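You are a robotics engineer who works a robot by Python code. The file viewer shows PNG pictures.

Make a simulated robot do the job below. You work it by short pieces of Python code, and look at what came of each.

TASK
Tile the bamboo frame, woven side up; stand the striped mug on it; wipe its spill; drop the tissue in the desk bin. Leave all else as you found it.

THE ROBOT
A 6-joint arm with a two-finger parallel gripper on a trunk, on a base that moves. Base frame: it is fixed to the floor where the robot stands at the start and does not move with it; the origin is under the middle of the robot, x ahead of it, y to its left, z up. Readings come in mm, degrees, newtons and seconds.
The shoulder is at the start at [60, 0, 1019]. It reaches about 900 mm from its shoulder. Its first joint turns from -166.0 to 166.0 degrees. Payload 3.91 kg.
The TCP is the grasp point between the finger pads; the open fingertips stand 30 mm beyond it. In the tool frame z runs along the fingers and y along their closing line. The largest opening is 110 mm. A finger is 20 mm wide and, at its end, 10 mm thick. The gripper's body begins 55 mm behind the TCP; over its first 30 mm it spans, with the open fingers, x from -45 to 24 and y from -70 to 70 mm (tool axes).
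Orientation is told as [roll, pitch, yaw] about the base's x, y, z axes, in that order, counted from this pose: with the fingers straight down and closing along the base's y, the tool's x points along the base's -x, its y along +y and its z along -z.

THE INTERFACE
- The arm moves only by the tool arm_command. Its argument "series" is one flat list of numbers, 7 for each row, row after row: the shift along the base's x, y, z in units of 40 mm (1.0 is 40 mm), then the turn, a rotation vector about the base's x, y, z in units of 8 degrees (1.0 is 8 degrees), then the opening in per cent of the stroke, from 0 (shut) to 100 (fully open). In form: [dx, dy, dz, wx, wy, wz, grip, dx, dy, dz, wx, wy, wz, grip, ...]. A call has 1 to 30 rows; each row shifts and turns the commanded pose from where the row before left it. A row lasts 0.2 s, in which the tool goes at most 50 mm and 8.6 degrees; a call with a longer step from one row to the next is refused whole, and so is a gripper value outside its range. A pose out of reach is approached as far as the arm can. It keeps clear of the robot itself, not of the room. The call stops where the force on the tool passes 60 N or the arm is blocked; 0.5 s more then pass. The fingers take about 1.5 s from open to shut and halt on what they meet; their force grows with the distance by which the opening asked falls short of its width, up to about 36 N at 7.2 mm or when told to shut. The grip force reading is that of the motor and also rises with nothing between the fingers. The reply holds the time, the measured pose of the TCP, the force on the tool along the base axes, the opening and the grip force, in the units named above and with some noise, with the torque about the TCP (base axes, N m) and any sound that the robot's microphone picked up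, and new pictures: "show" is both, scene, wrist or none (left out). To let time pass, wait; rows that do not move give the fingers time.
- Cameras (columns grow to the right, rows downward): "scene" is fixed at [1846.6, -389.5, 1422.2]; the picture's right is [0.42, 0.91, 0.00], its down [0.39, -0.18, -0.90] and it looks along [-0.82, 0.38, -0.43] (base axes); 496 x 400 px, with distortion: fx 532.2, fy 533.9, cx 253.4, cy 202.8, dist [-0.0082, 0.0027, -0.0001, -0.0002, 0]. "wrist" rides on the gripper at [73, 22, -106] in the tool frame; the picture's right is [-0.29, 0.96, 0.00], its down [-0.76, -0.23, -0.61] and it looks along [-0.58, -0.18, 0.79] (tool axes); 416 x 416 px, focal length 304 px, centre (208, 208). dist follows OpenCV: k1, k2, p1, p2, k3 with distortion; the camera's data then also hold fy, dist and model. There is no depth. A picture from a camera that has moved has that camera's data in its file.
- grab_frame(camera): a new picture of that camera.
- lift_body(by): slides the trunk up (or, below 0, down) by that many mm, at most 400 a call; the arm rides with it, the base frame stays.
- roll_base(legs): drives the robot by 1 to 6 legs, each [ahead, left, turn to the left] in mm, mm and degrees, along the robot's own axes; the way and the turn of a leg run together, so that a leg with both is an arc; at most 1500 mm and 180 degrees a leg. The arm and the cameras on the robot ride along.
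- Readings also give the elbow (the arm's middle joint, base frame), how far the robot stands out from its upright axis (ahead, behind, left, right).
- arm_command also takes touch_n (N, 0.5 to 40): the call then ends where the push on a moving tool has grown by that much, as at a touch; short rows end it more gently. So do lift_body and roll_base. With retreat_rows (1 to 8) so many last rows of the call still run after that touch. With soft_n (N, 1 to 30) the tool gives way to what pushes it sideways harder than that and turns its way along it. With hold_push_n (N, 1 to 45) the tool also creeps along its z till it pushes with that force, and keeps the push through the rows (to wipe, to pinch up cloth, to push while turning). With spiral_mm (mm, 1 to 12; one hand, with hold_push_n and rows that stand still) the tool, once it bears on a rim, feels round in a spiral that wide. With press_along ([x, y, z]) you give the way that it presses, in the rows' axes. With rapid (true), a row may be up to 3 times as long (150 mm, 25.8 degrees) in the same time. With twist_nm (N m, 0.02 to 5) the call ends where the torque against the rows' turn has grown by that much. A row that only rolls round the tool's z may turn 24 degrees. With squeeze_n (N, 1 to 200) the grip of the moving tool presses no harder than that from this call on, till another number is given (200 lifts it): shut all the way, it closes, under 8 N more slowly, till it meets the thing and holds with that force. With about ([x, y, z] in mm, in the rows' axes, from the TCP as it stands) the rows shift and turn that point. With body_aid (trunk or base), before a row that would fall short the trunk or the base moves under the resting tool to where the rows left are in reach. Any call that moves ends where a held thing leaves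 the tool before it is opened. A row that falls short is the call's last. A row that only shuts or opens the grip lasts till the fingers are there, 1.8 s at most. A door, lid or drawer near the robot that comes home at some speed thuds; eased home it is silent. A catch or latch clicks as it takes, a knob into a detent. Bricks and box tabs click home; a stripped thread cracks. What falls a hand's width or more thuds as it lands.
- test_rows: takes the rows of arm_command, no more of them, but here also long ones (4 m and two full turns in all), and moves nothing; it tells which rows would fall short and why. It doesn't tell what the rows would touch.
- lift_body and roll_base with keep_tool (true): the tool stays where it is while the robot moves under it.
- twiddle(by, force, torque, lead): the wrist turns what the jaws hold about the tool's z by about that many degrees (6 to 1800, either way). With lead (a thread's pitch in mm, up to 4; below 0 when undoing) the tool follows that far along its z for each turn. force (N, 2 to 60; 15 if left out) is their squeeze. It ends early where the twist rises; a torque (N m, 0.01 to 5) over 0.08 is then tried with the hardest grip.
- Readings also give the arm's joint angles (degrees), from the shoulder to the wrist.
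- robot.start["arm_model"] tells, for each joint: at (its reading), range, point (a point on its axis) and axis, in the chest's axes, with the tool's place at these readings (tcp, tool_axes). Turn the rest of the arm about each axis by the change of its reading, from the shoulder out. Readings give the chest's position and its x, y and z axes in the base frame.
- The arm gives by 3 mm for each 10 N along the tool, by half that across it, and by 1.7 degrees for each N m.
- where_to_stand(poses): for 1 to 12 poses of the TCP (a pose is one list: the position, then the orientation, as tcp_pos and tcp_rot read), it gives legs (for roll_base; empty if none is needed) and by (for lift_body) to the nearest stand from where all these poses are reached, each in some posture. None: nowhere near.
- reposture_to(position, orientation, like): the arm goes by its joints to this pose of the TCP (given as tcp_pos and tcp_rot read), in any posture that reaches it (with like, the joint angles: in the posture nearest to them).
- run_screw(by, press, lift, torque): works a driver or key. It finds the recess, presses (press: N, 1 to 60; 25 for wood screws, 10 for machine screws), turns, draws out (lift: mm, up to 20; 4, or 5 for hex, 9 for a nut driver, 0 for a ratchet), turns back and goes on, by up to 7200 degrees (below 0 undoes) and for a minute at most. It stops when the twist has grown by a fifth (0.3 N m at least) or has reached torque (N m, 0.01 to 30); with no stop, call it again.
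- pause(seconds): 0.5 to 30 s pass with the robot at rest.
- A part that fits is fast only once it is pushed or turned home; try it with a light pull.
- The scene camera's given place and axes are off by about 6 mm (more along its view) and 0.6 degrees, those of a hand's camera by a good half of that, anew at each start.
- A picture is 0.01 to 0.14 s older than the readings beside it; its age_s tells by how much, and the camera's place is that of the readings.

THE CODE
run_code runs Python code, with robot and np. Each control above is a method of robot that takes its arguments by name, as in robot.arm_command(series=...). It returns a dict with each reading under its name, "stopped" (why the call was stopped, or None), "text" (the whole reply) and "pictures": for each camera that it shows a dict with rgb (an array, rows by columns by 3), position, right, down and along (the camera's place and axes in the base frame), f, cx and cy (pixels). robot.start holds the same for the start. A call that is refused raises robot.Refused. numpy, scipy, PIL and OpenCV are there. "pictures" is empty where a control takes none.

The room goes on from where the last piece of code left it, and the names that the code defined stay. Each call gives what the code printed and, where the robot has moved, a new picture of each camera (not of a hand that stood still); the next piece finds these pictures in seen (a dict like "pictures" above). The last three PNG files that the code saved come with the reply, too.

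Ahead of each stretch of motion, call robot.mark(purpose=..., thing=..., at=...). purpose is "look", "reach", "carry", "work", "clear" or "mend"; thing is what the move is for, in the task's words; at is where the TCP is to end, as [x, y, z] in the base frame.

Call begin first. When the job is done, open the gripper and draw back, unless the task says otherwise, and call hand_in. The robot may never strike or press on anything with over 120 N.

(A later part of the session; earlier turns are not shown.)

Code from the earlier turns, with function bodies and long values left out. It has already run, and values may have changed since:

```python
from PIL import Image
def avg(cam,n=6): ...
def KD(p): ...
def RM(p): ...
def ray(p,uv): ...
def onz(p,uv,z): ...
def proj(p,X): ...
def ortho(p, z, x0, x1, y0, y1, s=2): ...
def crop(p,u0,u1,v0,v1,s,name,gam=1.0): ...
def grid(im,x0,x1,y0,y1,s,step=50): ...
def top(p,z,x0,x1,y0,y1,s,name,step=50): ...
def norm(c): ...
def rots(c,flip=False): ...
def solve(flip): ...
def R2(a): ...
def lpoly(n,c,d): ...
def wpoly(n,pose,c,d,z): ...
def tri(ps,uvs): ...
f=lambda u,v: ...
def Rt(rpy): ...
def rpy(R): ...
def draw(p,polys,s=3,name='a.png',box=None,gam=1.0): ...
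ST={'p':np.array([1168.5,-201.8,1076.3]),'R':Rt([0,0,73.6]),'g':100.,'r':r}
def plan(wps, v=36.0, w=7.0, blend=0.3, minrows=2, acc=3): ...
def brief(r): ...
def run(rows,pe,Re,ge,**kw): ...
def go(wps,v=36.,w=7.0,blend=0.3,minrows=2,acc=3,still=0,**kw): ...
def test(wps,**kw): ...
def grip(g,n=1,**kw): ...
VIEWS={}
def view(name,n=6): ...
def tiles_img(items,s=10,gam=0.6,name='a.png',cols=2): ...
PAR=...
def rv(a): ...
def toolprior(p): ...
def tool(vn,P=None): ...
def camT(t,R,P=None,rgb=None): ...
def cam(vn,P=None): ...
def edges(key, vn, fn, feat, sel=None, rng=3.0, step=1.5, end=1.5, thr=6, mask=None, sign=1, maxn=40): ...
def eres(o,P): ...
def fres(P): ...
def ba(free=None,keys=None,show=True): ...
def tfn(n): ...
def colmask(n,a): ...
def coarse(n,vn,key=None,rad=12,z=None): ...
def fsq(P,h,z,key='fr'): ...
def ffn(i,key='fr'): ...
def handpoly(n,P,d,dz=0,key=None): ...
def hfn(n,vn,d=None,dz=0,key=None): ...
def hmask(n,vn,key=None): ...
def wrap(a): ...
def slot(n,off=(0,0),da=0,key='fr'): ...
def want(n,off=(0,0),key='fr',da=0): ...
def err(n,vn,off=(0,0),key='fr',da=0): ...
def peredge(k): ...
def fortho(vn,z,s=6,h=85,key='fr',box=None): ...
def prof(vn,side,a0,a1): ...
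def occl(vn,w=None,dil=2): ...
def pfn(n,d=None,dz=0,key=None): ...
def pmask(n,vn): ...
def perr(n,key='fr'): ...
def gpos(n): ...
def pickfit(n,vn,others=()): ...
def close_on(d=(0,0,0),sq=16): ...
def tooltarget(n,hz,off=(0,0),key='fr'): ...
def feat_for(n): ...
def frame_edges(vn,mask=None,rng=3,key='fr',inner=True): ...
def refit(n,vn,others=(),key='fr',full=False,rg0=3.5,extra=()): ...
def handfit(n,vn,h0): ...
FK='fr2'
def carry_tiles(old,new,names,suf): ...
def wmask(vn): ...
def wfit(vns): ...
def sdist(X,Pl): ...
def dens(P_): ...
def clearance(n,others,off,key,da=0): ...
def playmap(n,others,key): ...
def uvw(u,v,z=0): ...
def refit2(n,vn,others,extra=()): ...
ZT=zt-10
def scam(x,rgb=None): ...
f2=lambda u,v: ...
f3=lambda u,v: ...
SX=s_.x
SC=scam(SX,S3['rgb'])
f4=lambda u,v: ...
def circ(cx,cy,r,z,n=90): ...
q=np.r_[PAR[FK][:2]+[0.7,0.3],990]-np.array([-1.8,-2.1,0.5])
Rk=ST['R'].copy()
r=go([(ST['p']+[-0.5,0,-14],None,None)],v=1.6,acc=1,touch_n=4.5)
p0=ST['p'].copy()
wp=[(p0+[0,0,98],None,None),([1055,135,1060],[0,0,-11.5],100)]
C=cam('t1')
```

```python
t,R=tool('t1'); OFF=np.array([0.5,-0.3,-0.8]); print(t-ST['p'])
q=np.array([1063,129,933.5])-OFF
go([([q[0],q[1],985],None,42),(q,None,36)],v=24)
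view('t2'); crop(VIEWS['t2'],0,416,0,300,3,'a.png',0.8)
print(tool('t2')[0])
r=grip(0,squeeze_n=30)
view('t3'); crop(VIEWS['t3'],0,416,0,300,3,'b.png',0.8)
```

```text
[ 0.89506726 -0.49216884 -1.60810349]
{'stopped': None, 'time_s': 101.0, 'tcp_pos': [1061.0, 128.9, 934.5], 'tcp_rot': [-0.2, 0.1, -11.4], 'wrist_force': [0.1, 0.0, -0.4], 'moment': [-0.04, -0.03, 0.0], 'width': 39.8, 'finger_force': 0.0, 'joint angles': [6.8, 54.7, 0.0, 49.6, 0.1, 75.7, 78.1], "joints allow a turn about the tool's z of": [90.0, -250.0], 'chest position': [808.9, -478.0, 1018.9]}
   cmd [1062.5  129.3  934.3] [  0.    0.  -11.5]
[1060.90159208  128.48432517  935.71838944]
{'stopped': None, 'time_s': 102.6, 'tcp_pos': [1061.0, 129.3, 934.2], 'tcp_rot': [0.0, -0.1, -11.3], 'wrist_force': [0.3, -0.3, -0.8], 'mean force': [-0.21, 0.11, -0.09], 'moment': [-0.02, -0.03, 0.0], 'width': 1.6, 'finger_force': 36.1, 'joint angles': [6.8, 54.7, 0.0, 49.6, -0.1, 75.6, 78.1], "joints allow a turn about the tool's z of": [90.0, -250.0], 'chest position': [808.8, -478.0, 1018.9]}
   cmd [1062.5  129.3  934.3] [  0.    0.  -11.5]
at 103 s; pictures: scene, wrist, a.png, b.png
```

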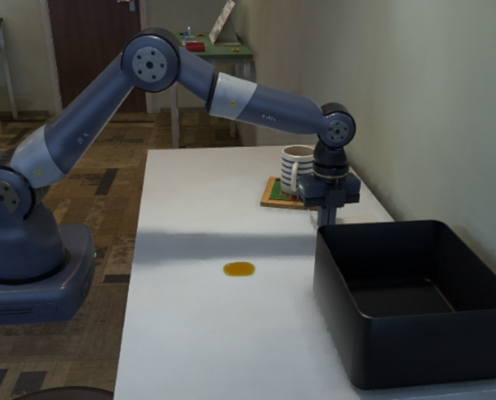

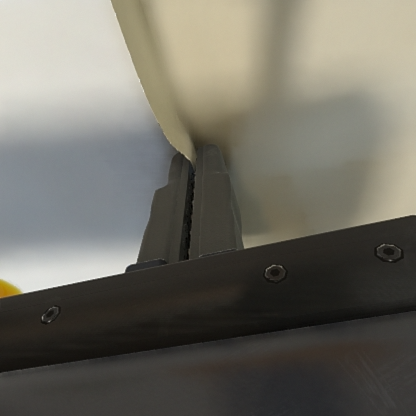

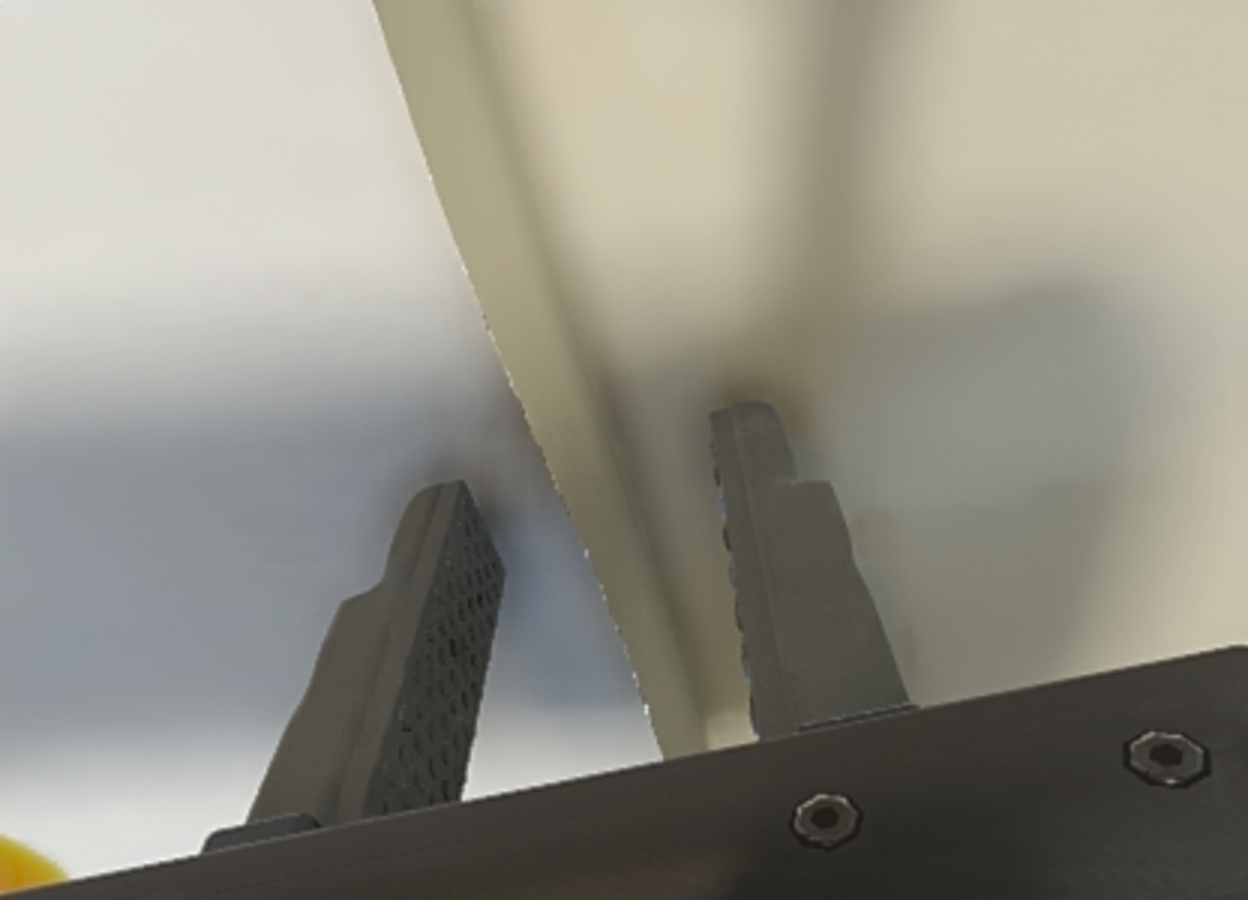

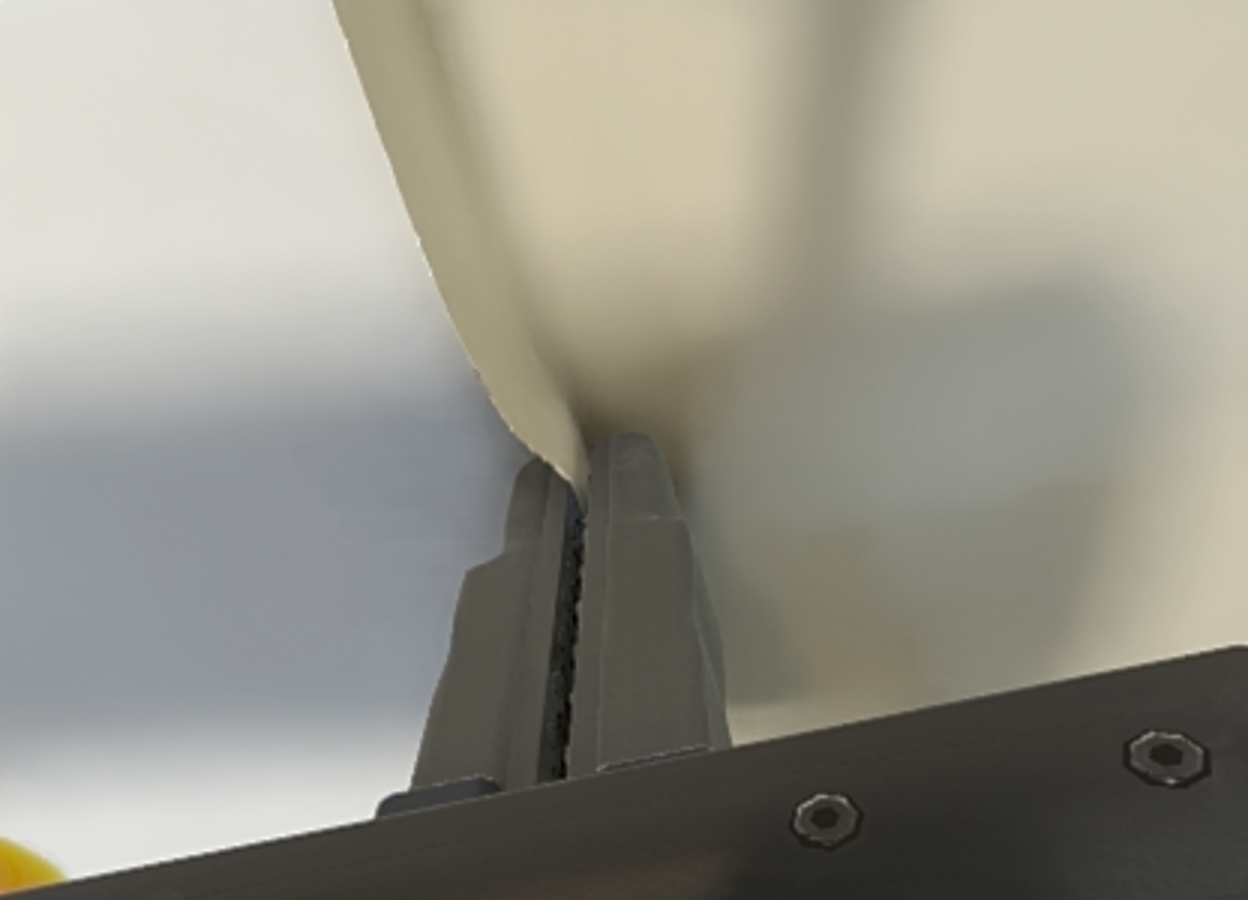

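```python
p0=ST['p'].copy()
wp=[(p0+[-3,-12,36],None,None),([1046,20,972],None,None),([1070,-95,968],None,None),([1072,-132,933],None,None)]
test(wp,v=24)
robot.mark(purpose='carry',thing='tissue',at=[1072,-132,933])
go(wp,v=24)
view('t4'); crop(VIEWS['t4'],0,416,0,300,3,'a.png',0.8); crop(avg('scene',3),120,340,150,340,5,'b.png',0.8)
```

```text
15 every row is in reach
{'stopped': None, 'time_s': 106.1, 'tcp_pos': [1072.8, -132.3, 933.3], 'tcp_rot': [0.2, -0.2, -11.2], 'wrist_force': [-0.2, 1.2, 2.1], 'moment': [0.03, 0.0, 0.03], 'width': 1.6, 'finger_force': 36.2, 'joint angles': [23.9, 24.9, 0.0, 101.2, 0.0, 53.6, 61.0], "joints allow a turn about the tool's z of": [110.0, -230.0], 'chest position': [808.6, -480.5, 1019.0]}
   cmd [1072. -132.  933.] [  0.    0.  -11.5]
at 106 s; pictures: scene, wrist, a.png, b.png
```

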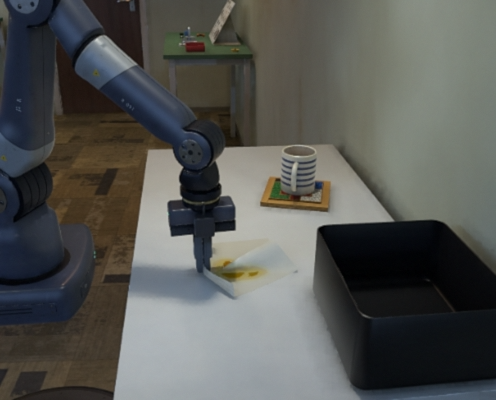

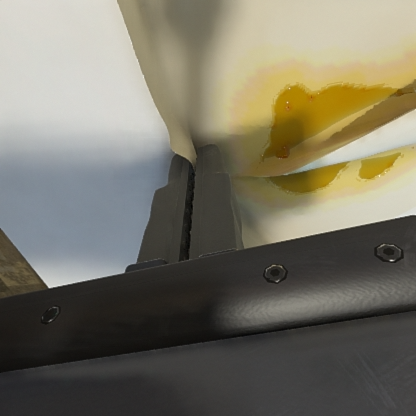

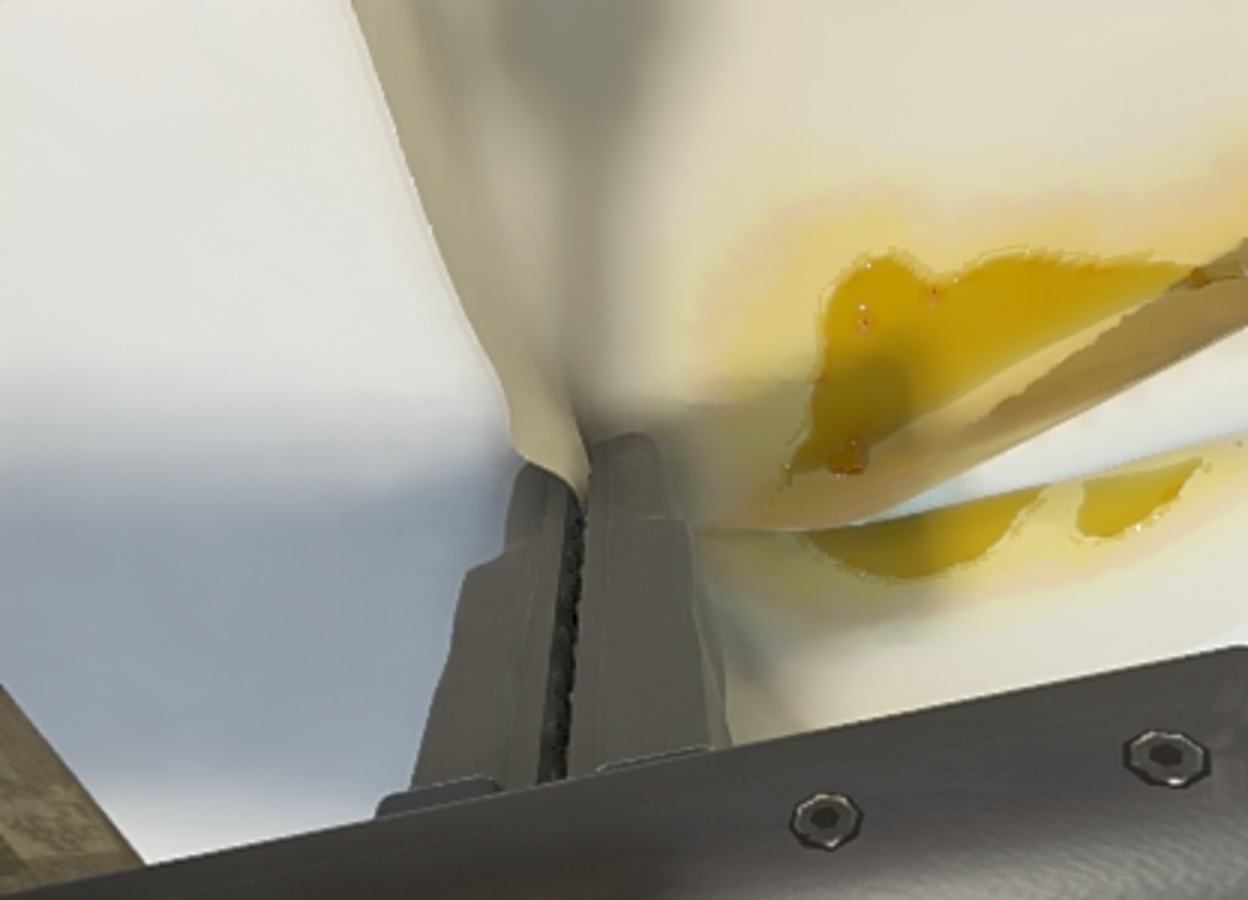

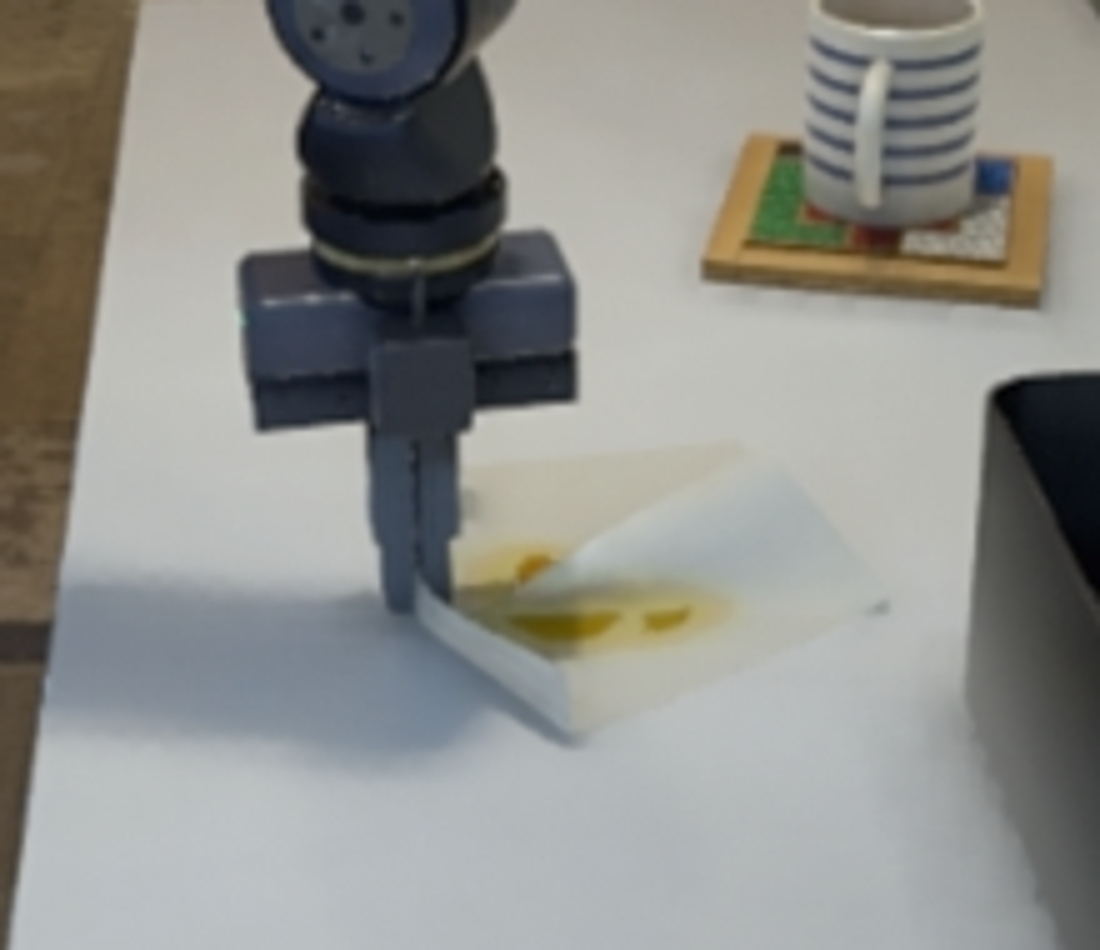

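```python
robot.mark(purpose='work',thing='spill',at=[1125,-143,933])
p0=ST['p'].copy()
def hv(a,b,z=0): return np.r_[R2(-11.5)@[a,b],z]
go([(p0+hv(52,-3,0.5),None,None)],v=6,still=3)
view('t5'); crop(VIEWS['t5'],0,416,0,300,3,'a.png',0.8); S5=avg('scene',3); crop(S5,120,340,150,340,5,'b.png',0.8)
a=top(cam('t4'),ZT+1,980,1220,-190,20,3,'c.png',20); b=top(cam('t5'),ZT+1,980,1220,-190,20,3,'c.png',20); Image.fromarray(np.hstack([a,b])).save('c.png')
```

```text
{'stopped': None, 'time_s': 110.0, 'tcp_pos': [1121.6, -145.1, 934.3], 'tcp_rot': [0.0, -0.1, -11.3], 'wrist_force': [-0.7, 0.8, 0.3], 'mean force': [-0.41, 0.06, -0.02], 'moment': [-0.01, 0.03, 0.0], 'width': 1.6, 'finger_force': 35.5, 'joint angles': [30.6, 28.0, 0.0, 96.4, -0.1, 55.5, 54.4], "joints allow a turn about the tool's z of": [110.0, -220.0], 'chest position': [808.8, -480.5, 1019.0]}
   cmd [1122.36 -145.31  933.5 ] [  0.    0.  -11.5]
at 110 s; pictures: scene, wrist, a.png, b.png, c.png
```

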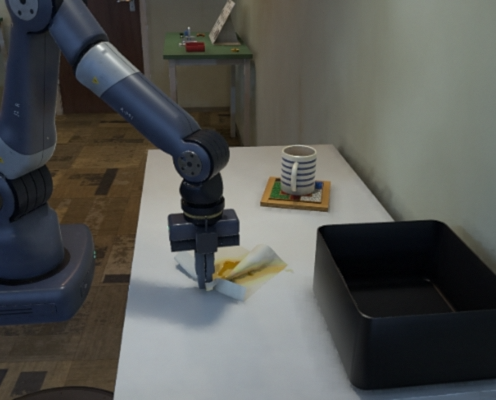

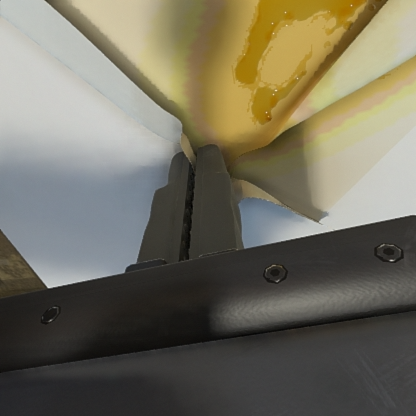

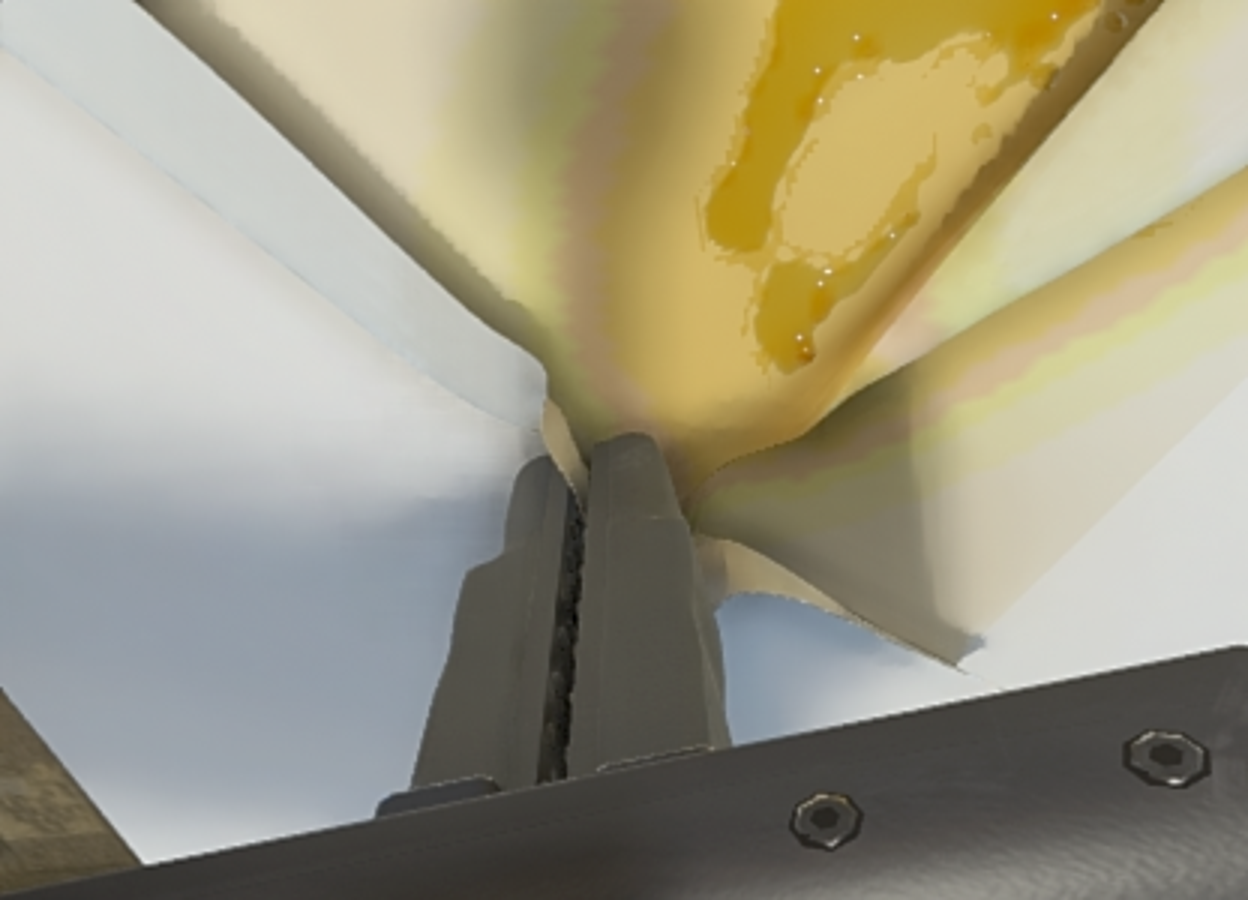

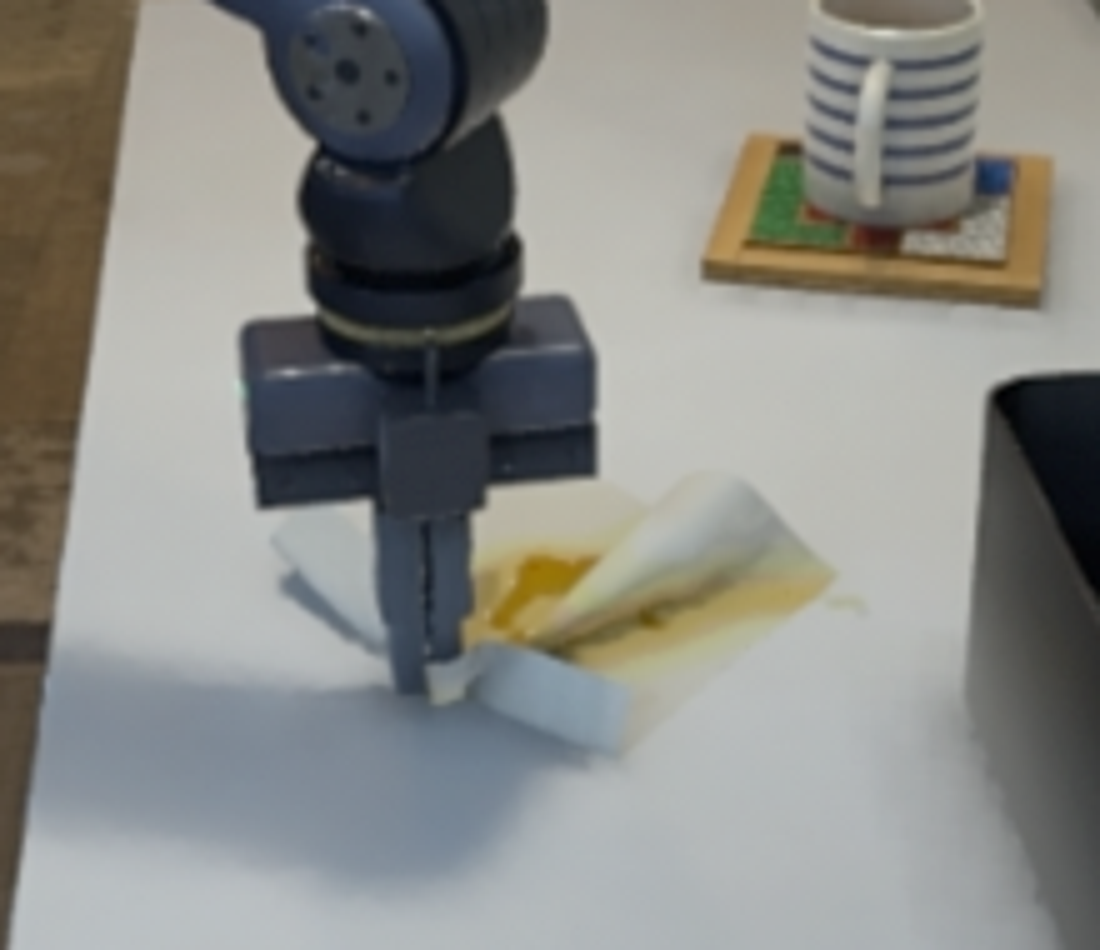

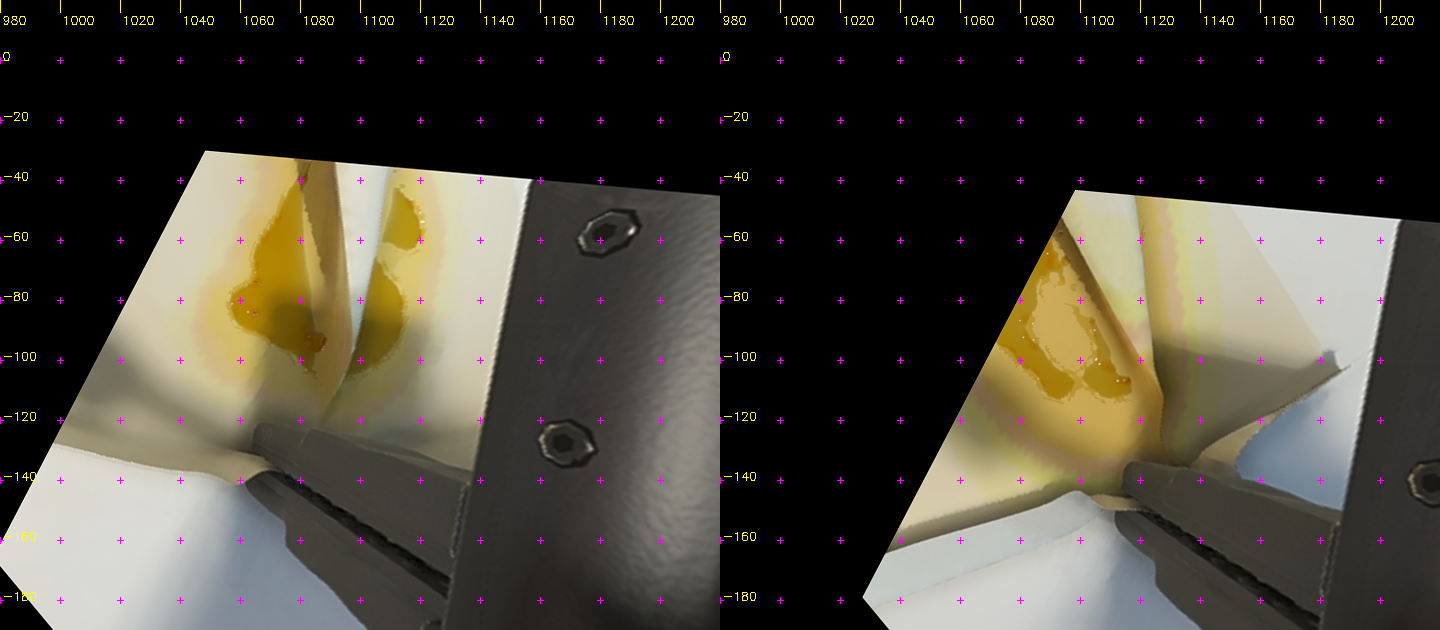

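```python
def look(name,n=4):
    view(name,n); s=avg('scene',n); SV[name]=s
    crop(s,150,330,200,340,6,'b.png',0.8)
    a=top(scam(SX,s['rgb']),ZT+.5,940,1260,-240,80,2.4,'c.png',20); b=top(cam(name),ZT+.5,940,1260,-240,80,2.4,'c.png',20); Image.fromarray(np.hstack([a,b])).save('c.png')
SV={}
r=robot.pause(seconds=6); ST['r']=r
look('t6')
```

```text
at 116 s; pictures: scene, wrist, b.png, c.png
```

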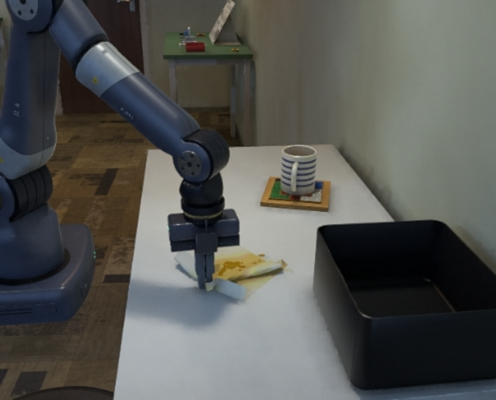

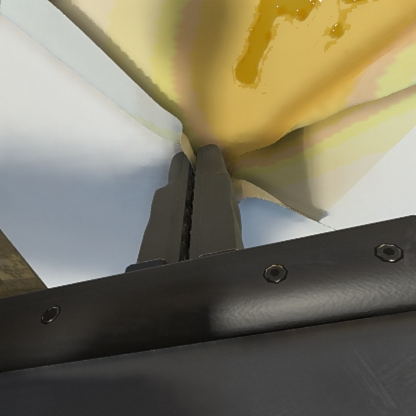

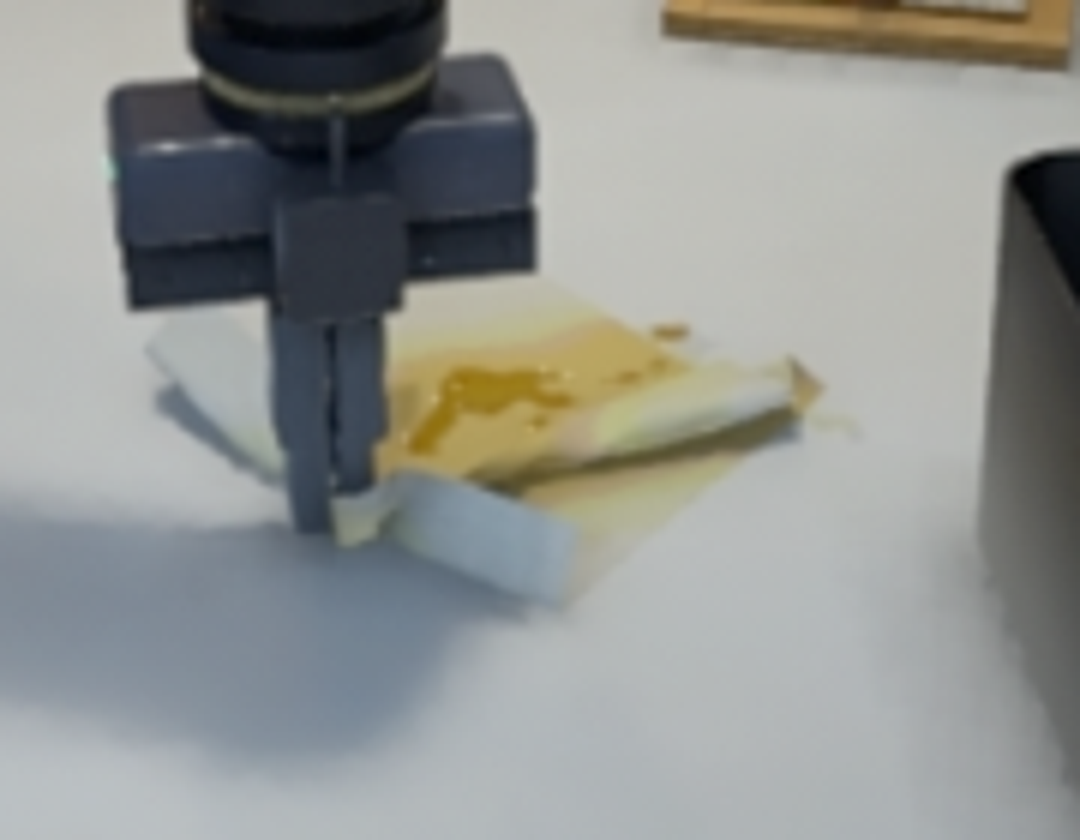

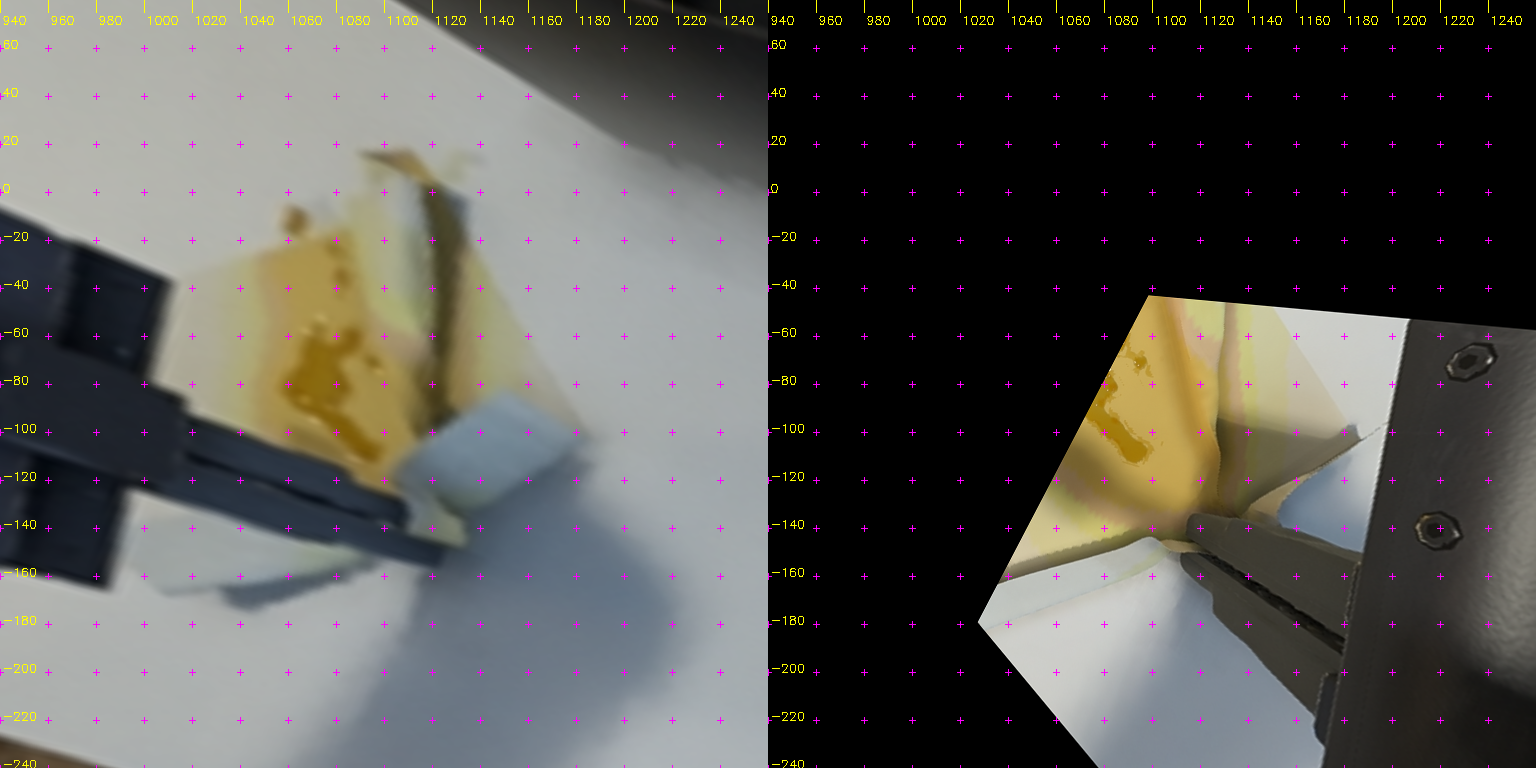

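```python
for z in(1000,1010,1020): print(z,onz(SC,[f3(953,682),f3(1310,660),f3(1093,955),f3(1487,927),f3(1487,825)],z)[:,:2].round().tolist())
print(onz(SC,[f3(1062,1160),f3(941,878),f3(1487,1135)],ZT)[:,:2].round().tolist())
robot.mark(purpose='work',thing='spill',at=[1186,-98,934])
go([([1160,-130,933.5],None,None),([1186,-98,933.5],None,None)],v=6,still=8)
look('t7')
```

```text
1000 [[1168.0, 41.0], [1224.0, 248.0], [1406.0, -30.0], [1458.0, 141.0], [1397.0, 206.0]]
1010 [[1184.0, 31.0], [1239.0, 233.0], [1417.0, -39.0], [1467.0, 129.0], [1407.0, 192.0]]
1020 [[1200.0, 20.0], [1254.0, 218.0], [1427.0, -47.0], [1476.0, 116.0], [1418.0, 178.0]]
[[1417.0, -41.0], [1207.0, 17.0], [1481.0, 145.0]]
{'stopped': None, 'time_s': 121.2, 'tcp_pos': [1185.7, -97.8, 933.8], 'tcp_rot': [0.0, -0.1, -11.3], 'wrist_force': [-0.5, -0.6, 1.5], 'mean force': [-0.35, -0.58, 1.45], 'moment': [-0.02, 0.01, 0.0], 'width': 1.6, 'finger_force': 35.9, 'joint angles': [31.6, 38.1, 0.0, 79.9, -0.1, 61.9, 53.3], "joints allow a turn about the tool's z of": [120.0, -220.0], 'chest position': [808.9, -480.4, 1019.0]}
   cmd [1186.   -98.   933.5] [  0.    0.  -11.5]
at 121 s; pictures: scene, wrist, b.png, c.png
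```

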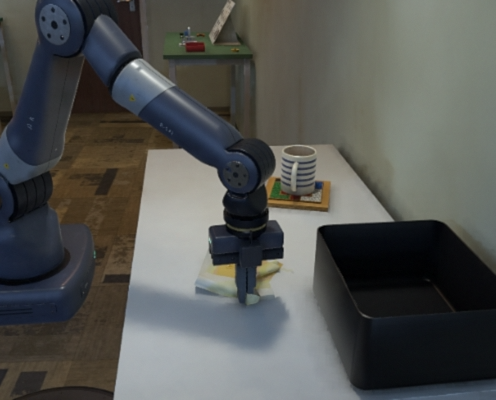

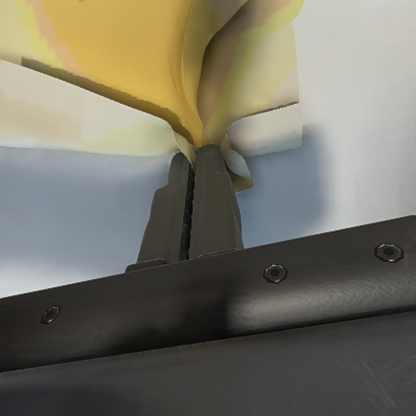

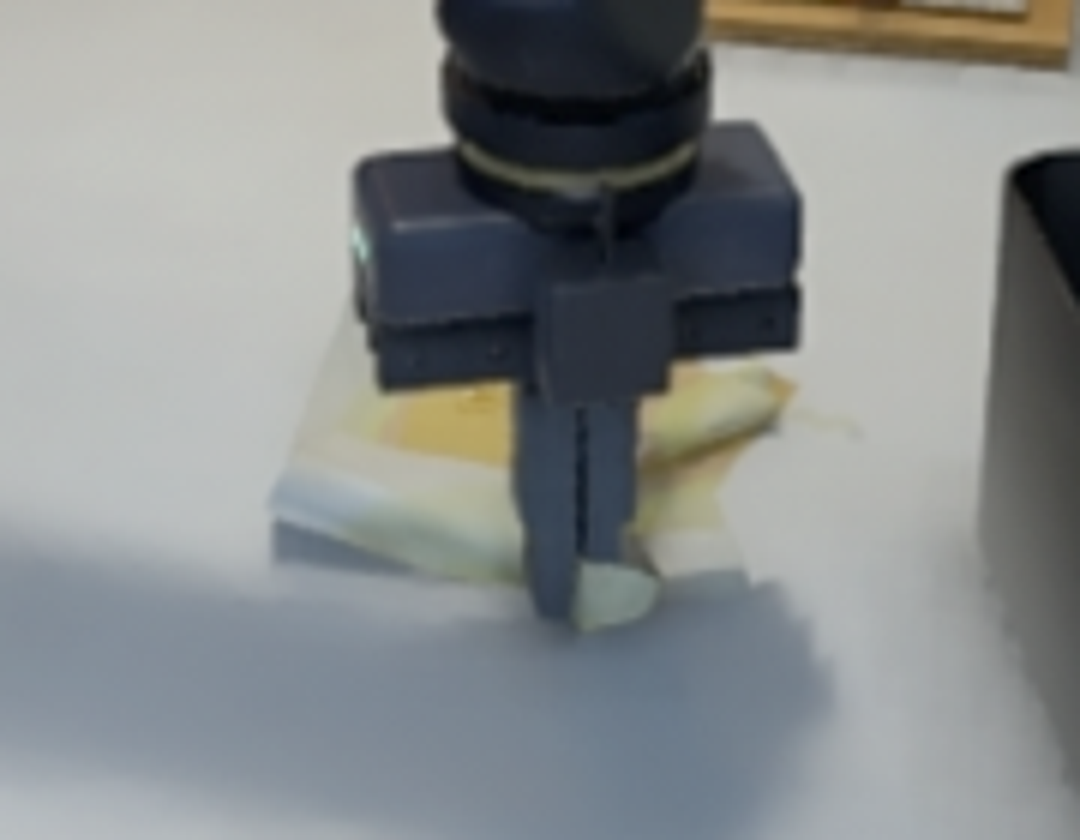

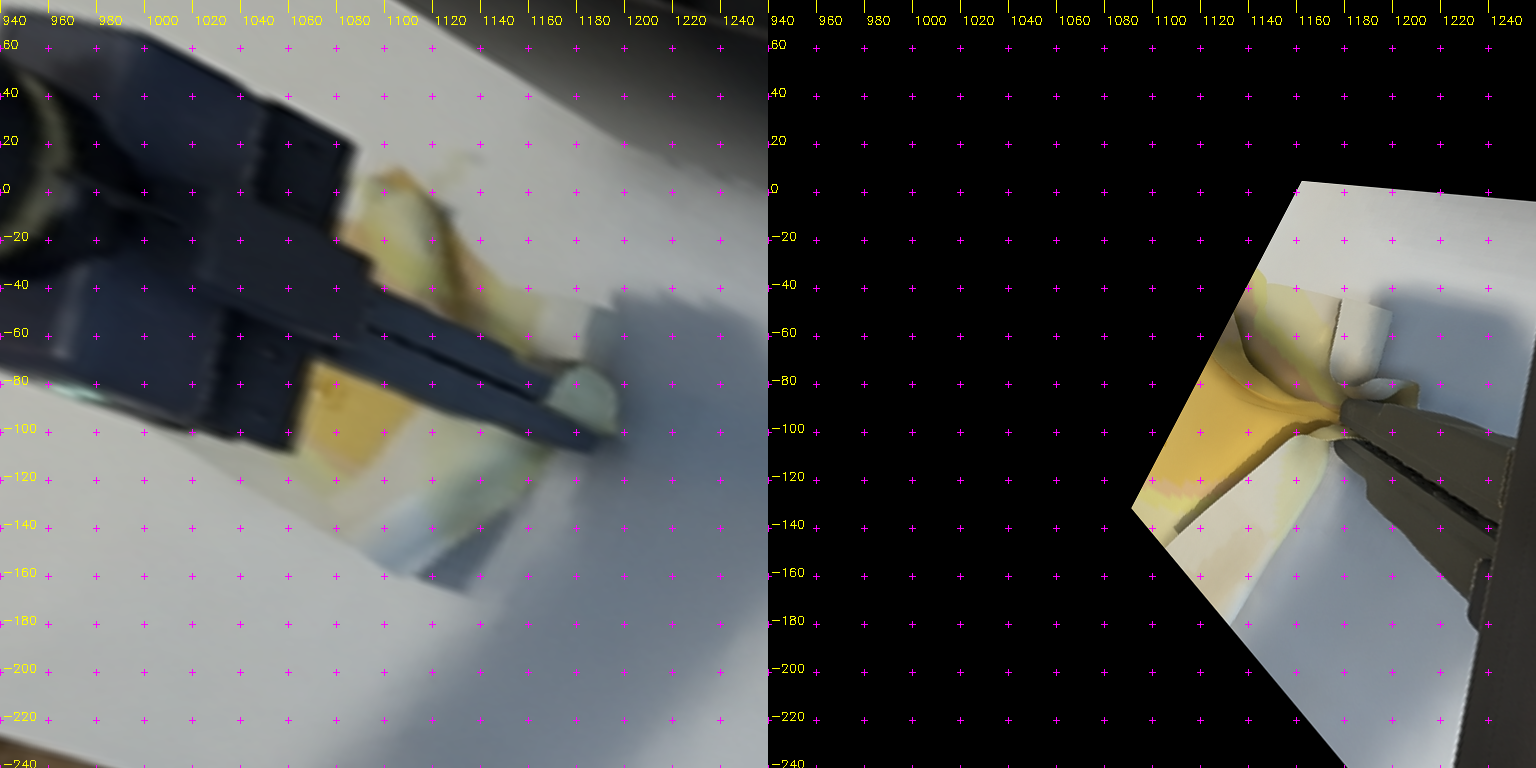

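```python
robot.mark(purpose='work',thing='spill',at=[1285,-135,934])
go([([1235,-108,934],None,None),([1285,-135,934],None,None)],v=5)
look('t8')
```

```text
{'stopped': None, 'time_s': 126.3, 'tcp_pos': [1284.1, -135.2, 934.1], 'tcp_rot': [0.0, 0.0, -11.3], 'wrist_force': [-1.1, -0.3, 0.0], 'moment': [0.02, 0.04, 0.03], 'width': 1.6, 'finger_force': 35.9, 'joint angles': [41.6, 45.8, 0.0, 66.2, 0.0, 67.8, 43.4], "joints allow a turn about the tool's z of": [130.0, -210.0], 'chest position': [809.7, -480.0, 1018.2]}
   cmd [1285. -135.  934.] [  0.    0.  -11.5]
at 127 s; pictures: scene, wrist, b.png, c.png
```

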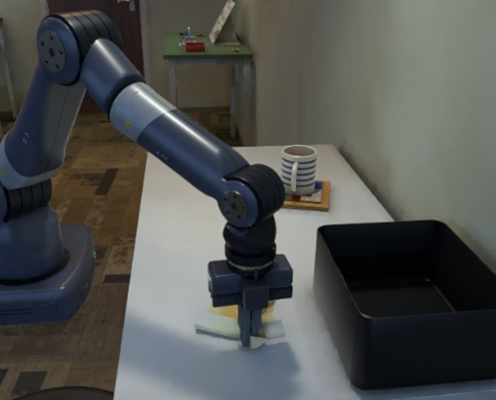

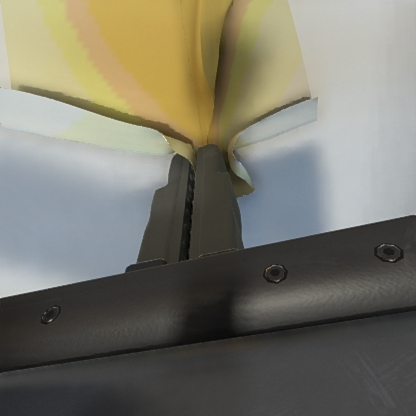

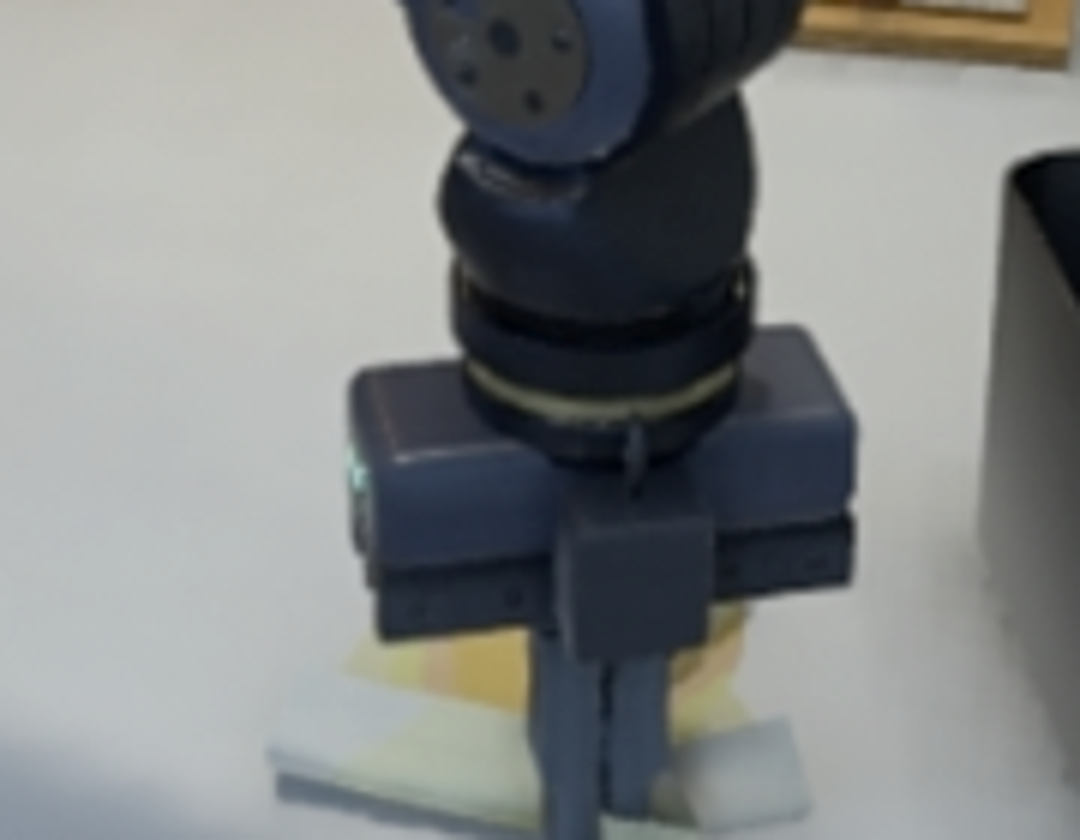

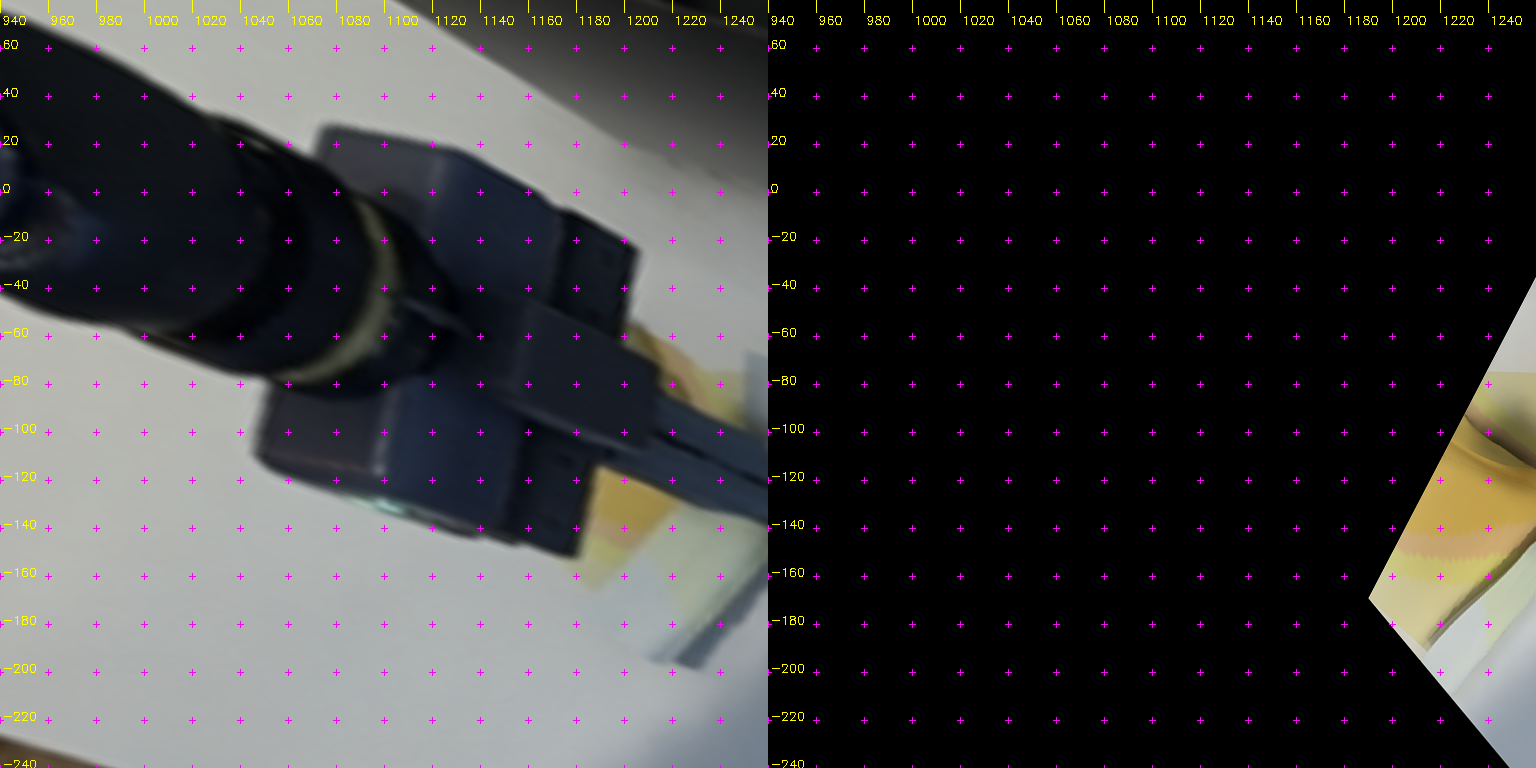

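```python
robot.mark(purpose='work',thing='spill',at=[1090,40,1120])
go([([1235,-115,1040],None,None),([1170,-80,1120],None,None),([1090,40,1125],None,None)],v=24)
look('t9',8)
crop(SV['t9'],180,400,60,330,5,'a.png',0.8)
```

```text
{'stopped': None, 'time_s': 130.7, 'tcp_pos': [1091.5, 40.6, 1123.8], 'tcp_rot': [0.0, -0.1, -11.3], 'wrist_force': [-0.8, 0.1, -0.2], 'moment': [-0.01, 0.0, -0.01], 'width': 1.6, 'finger_force': 36.0, 'joint angles': [13.4, 36.9, 0.0, 47.6, -0.1, 95.4, 71.5], "joints allow a turn about the tool's z of": [100.0, -240.0], 'chest position': [809.3, -479.7, 1018.2]}
   cmd [1090.   40. 1125.] [  0.    0.  -11.5]
at 133 s; pictures: scene, wrist, b.png, c.png, a.png
```

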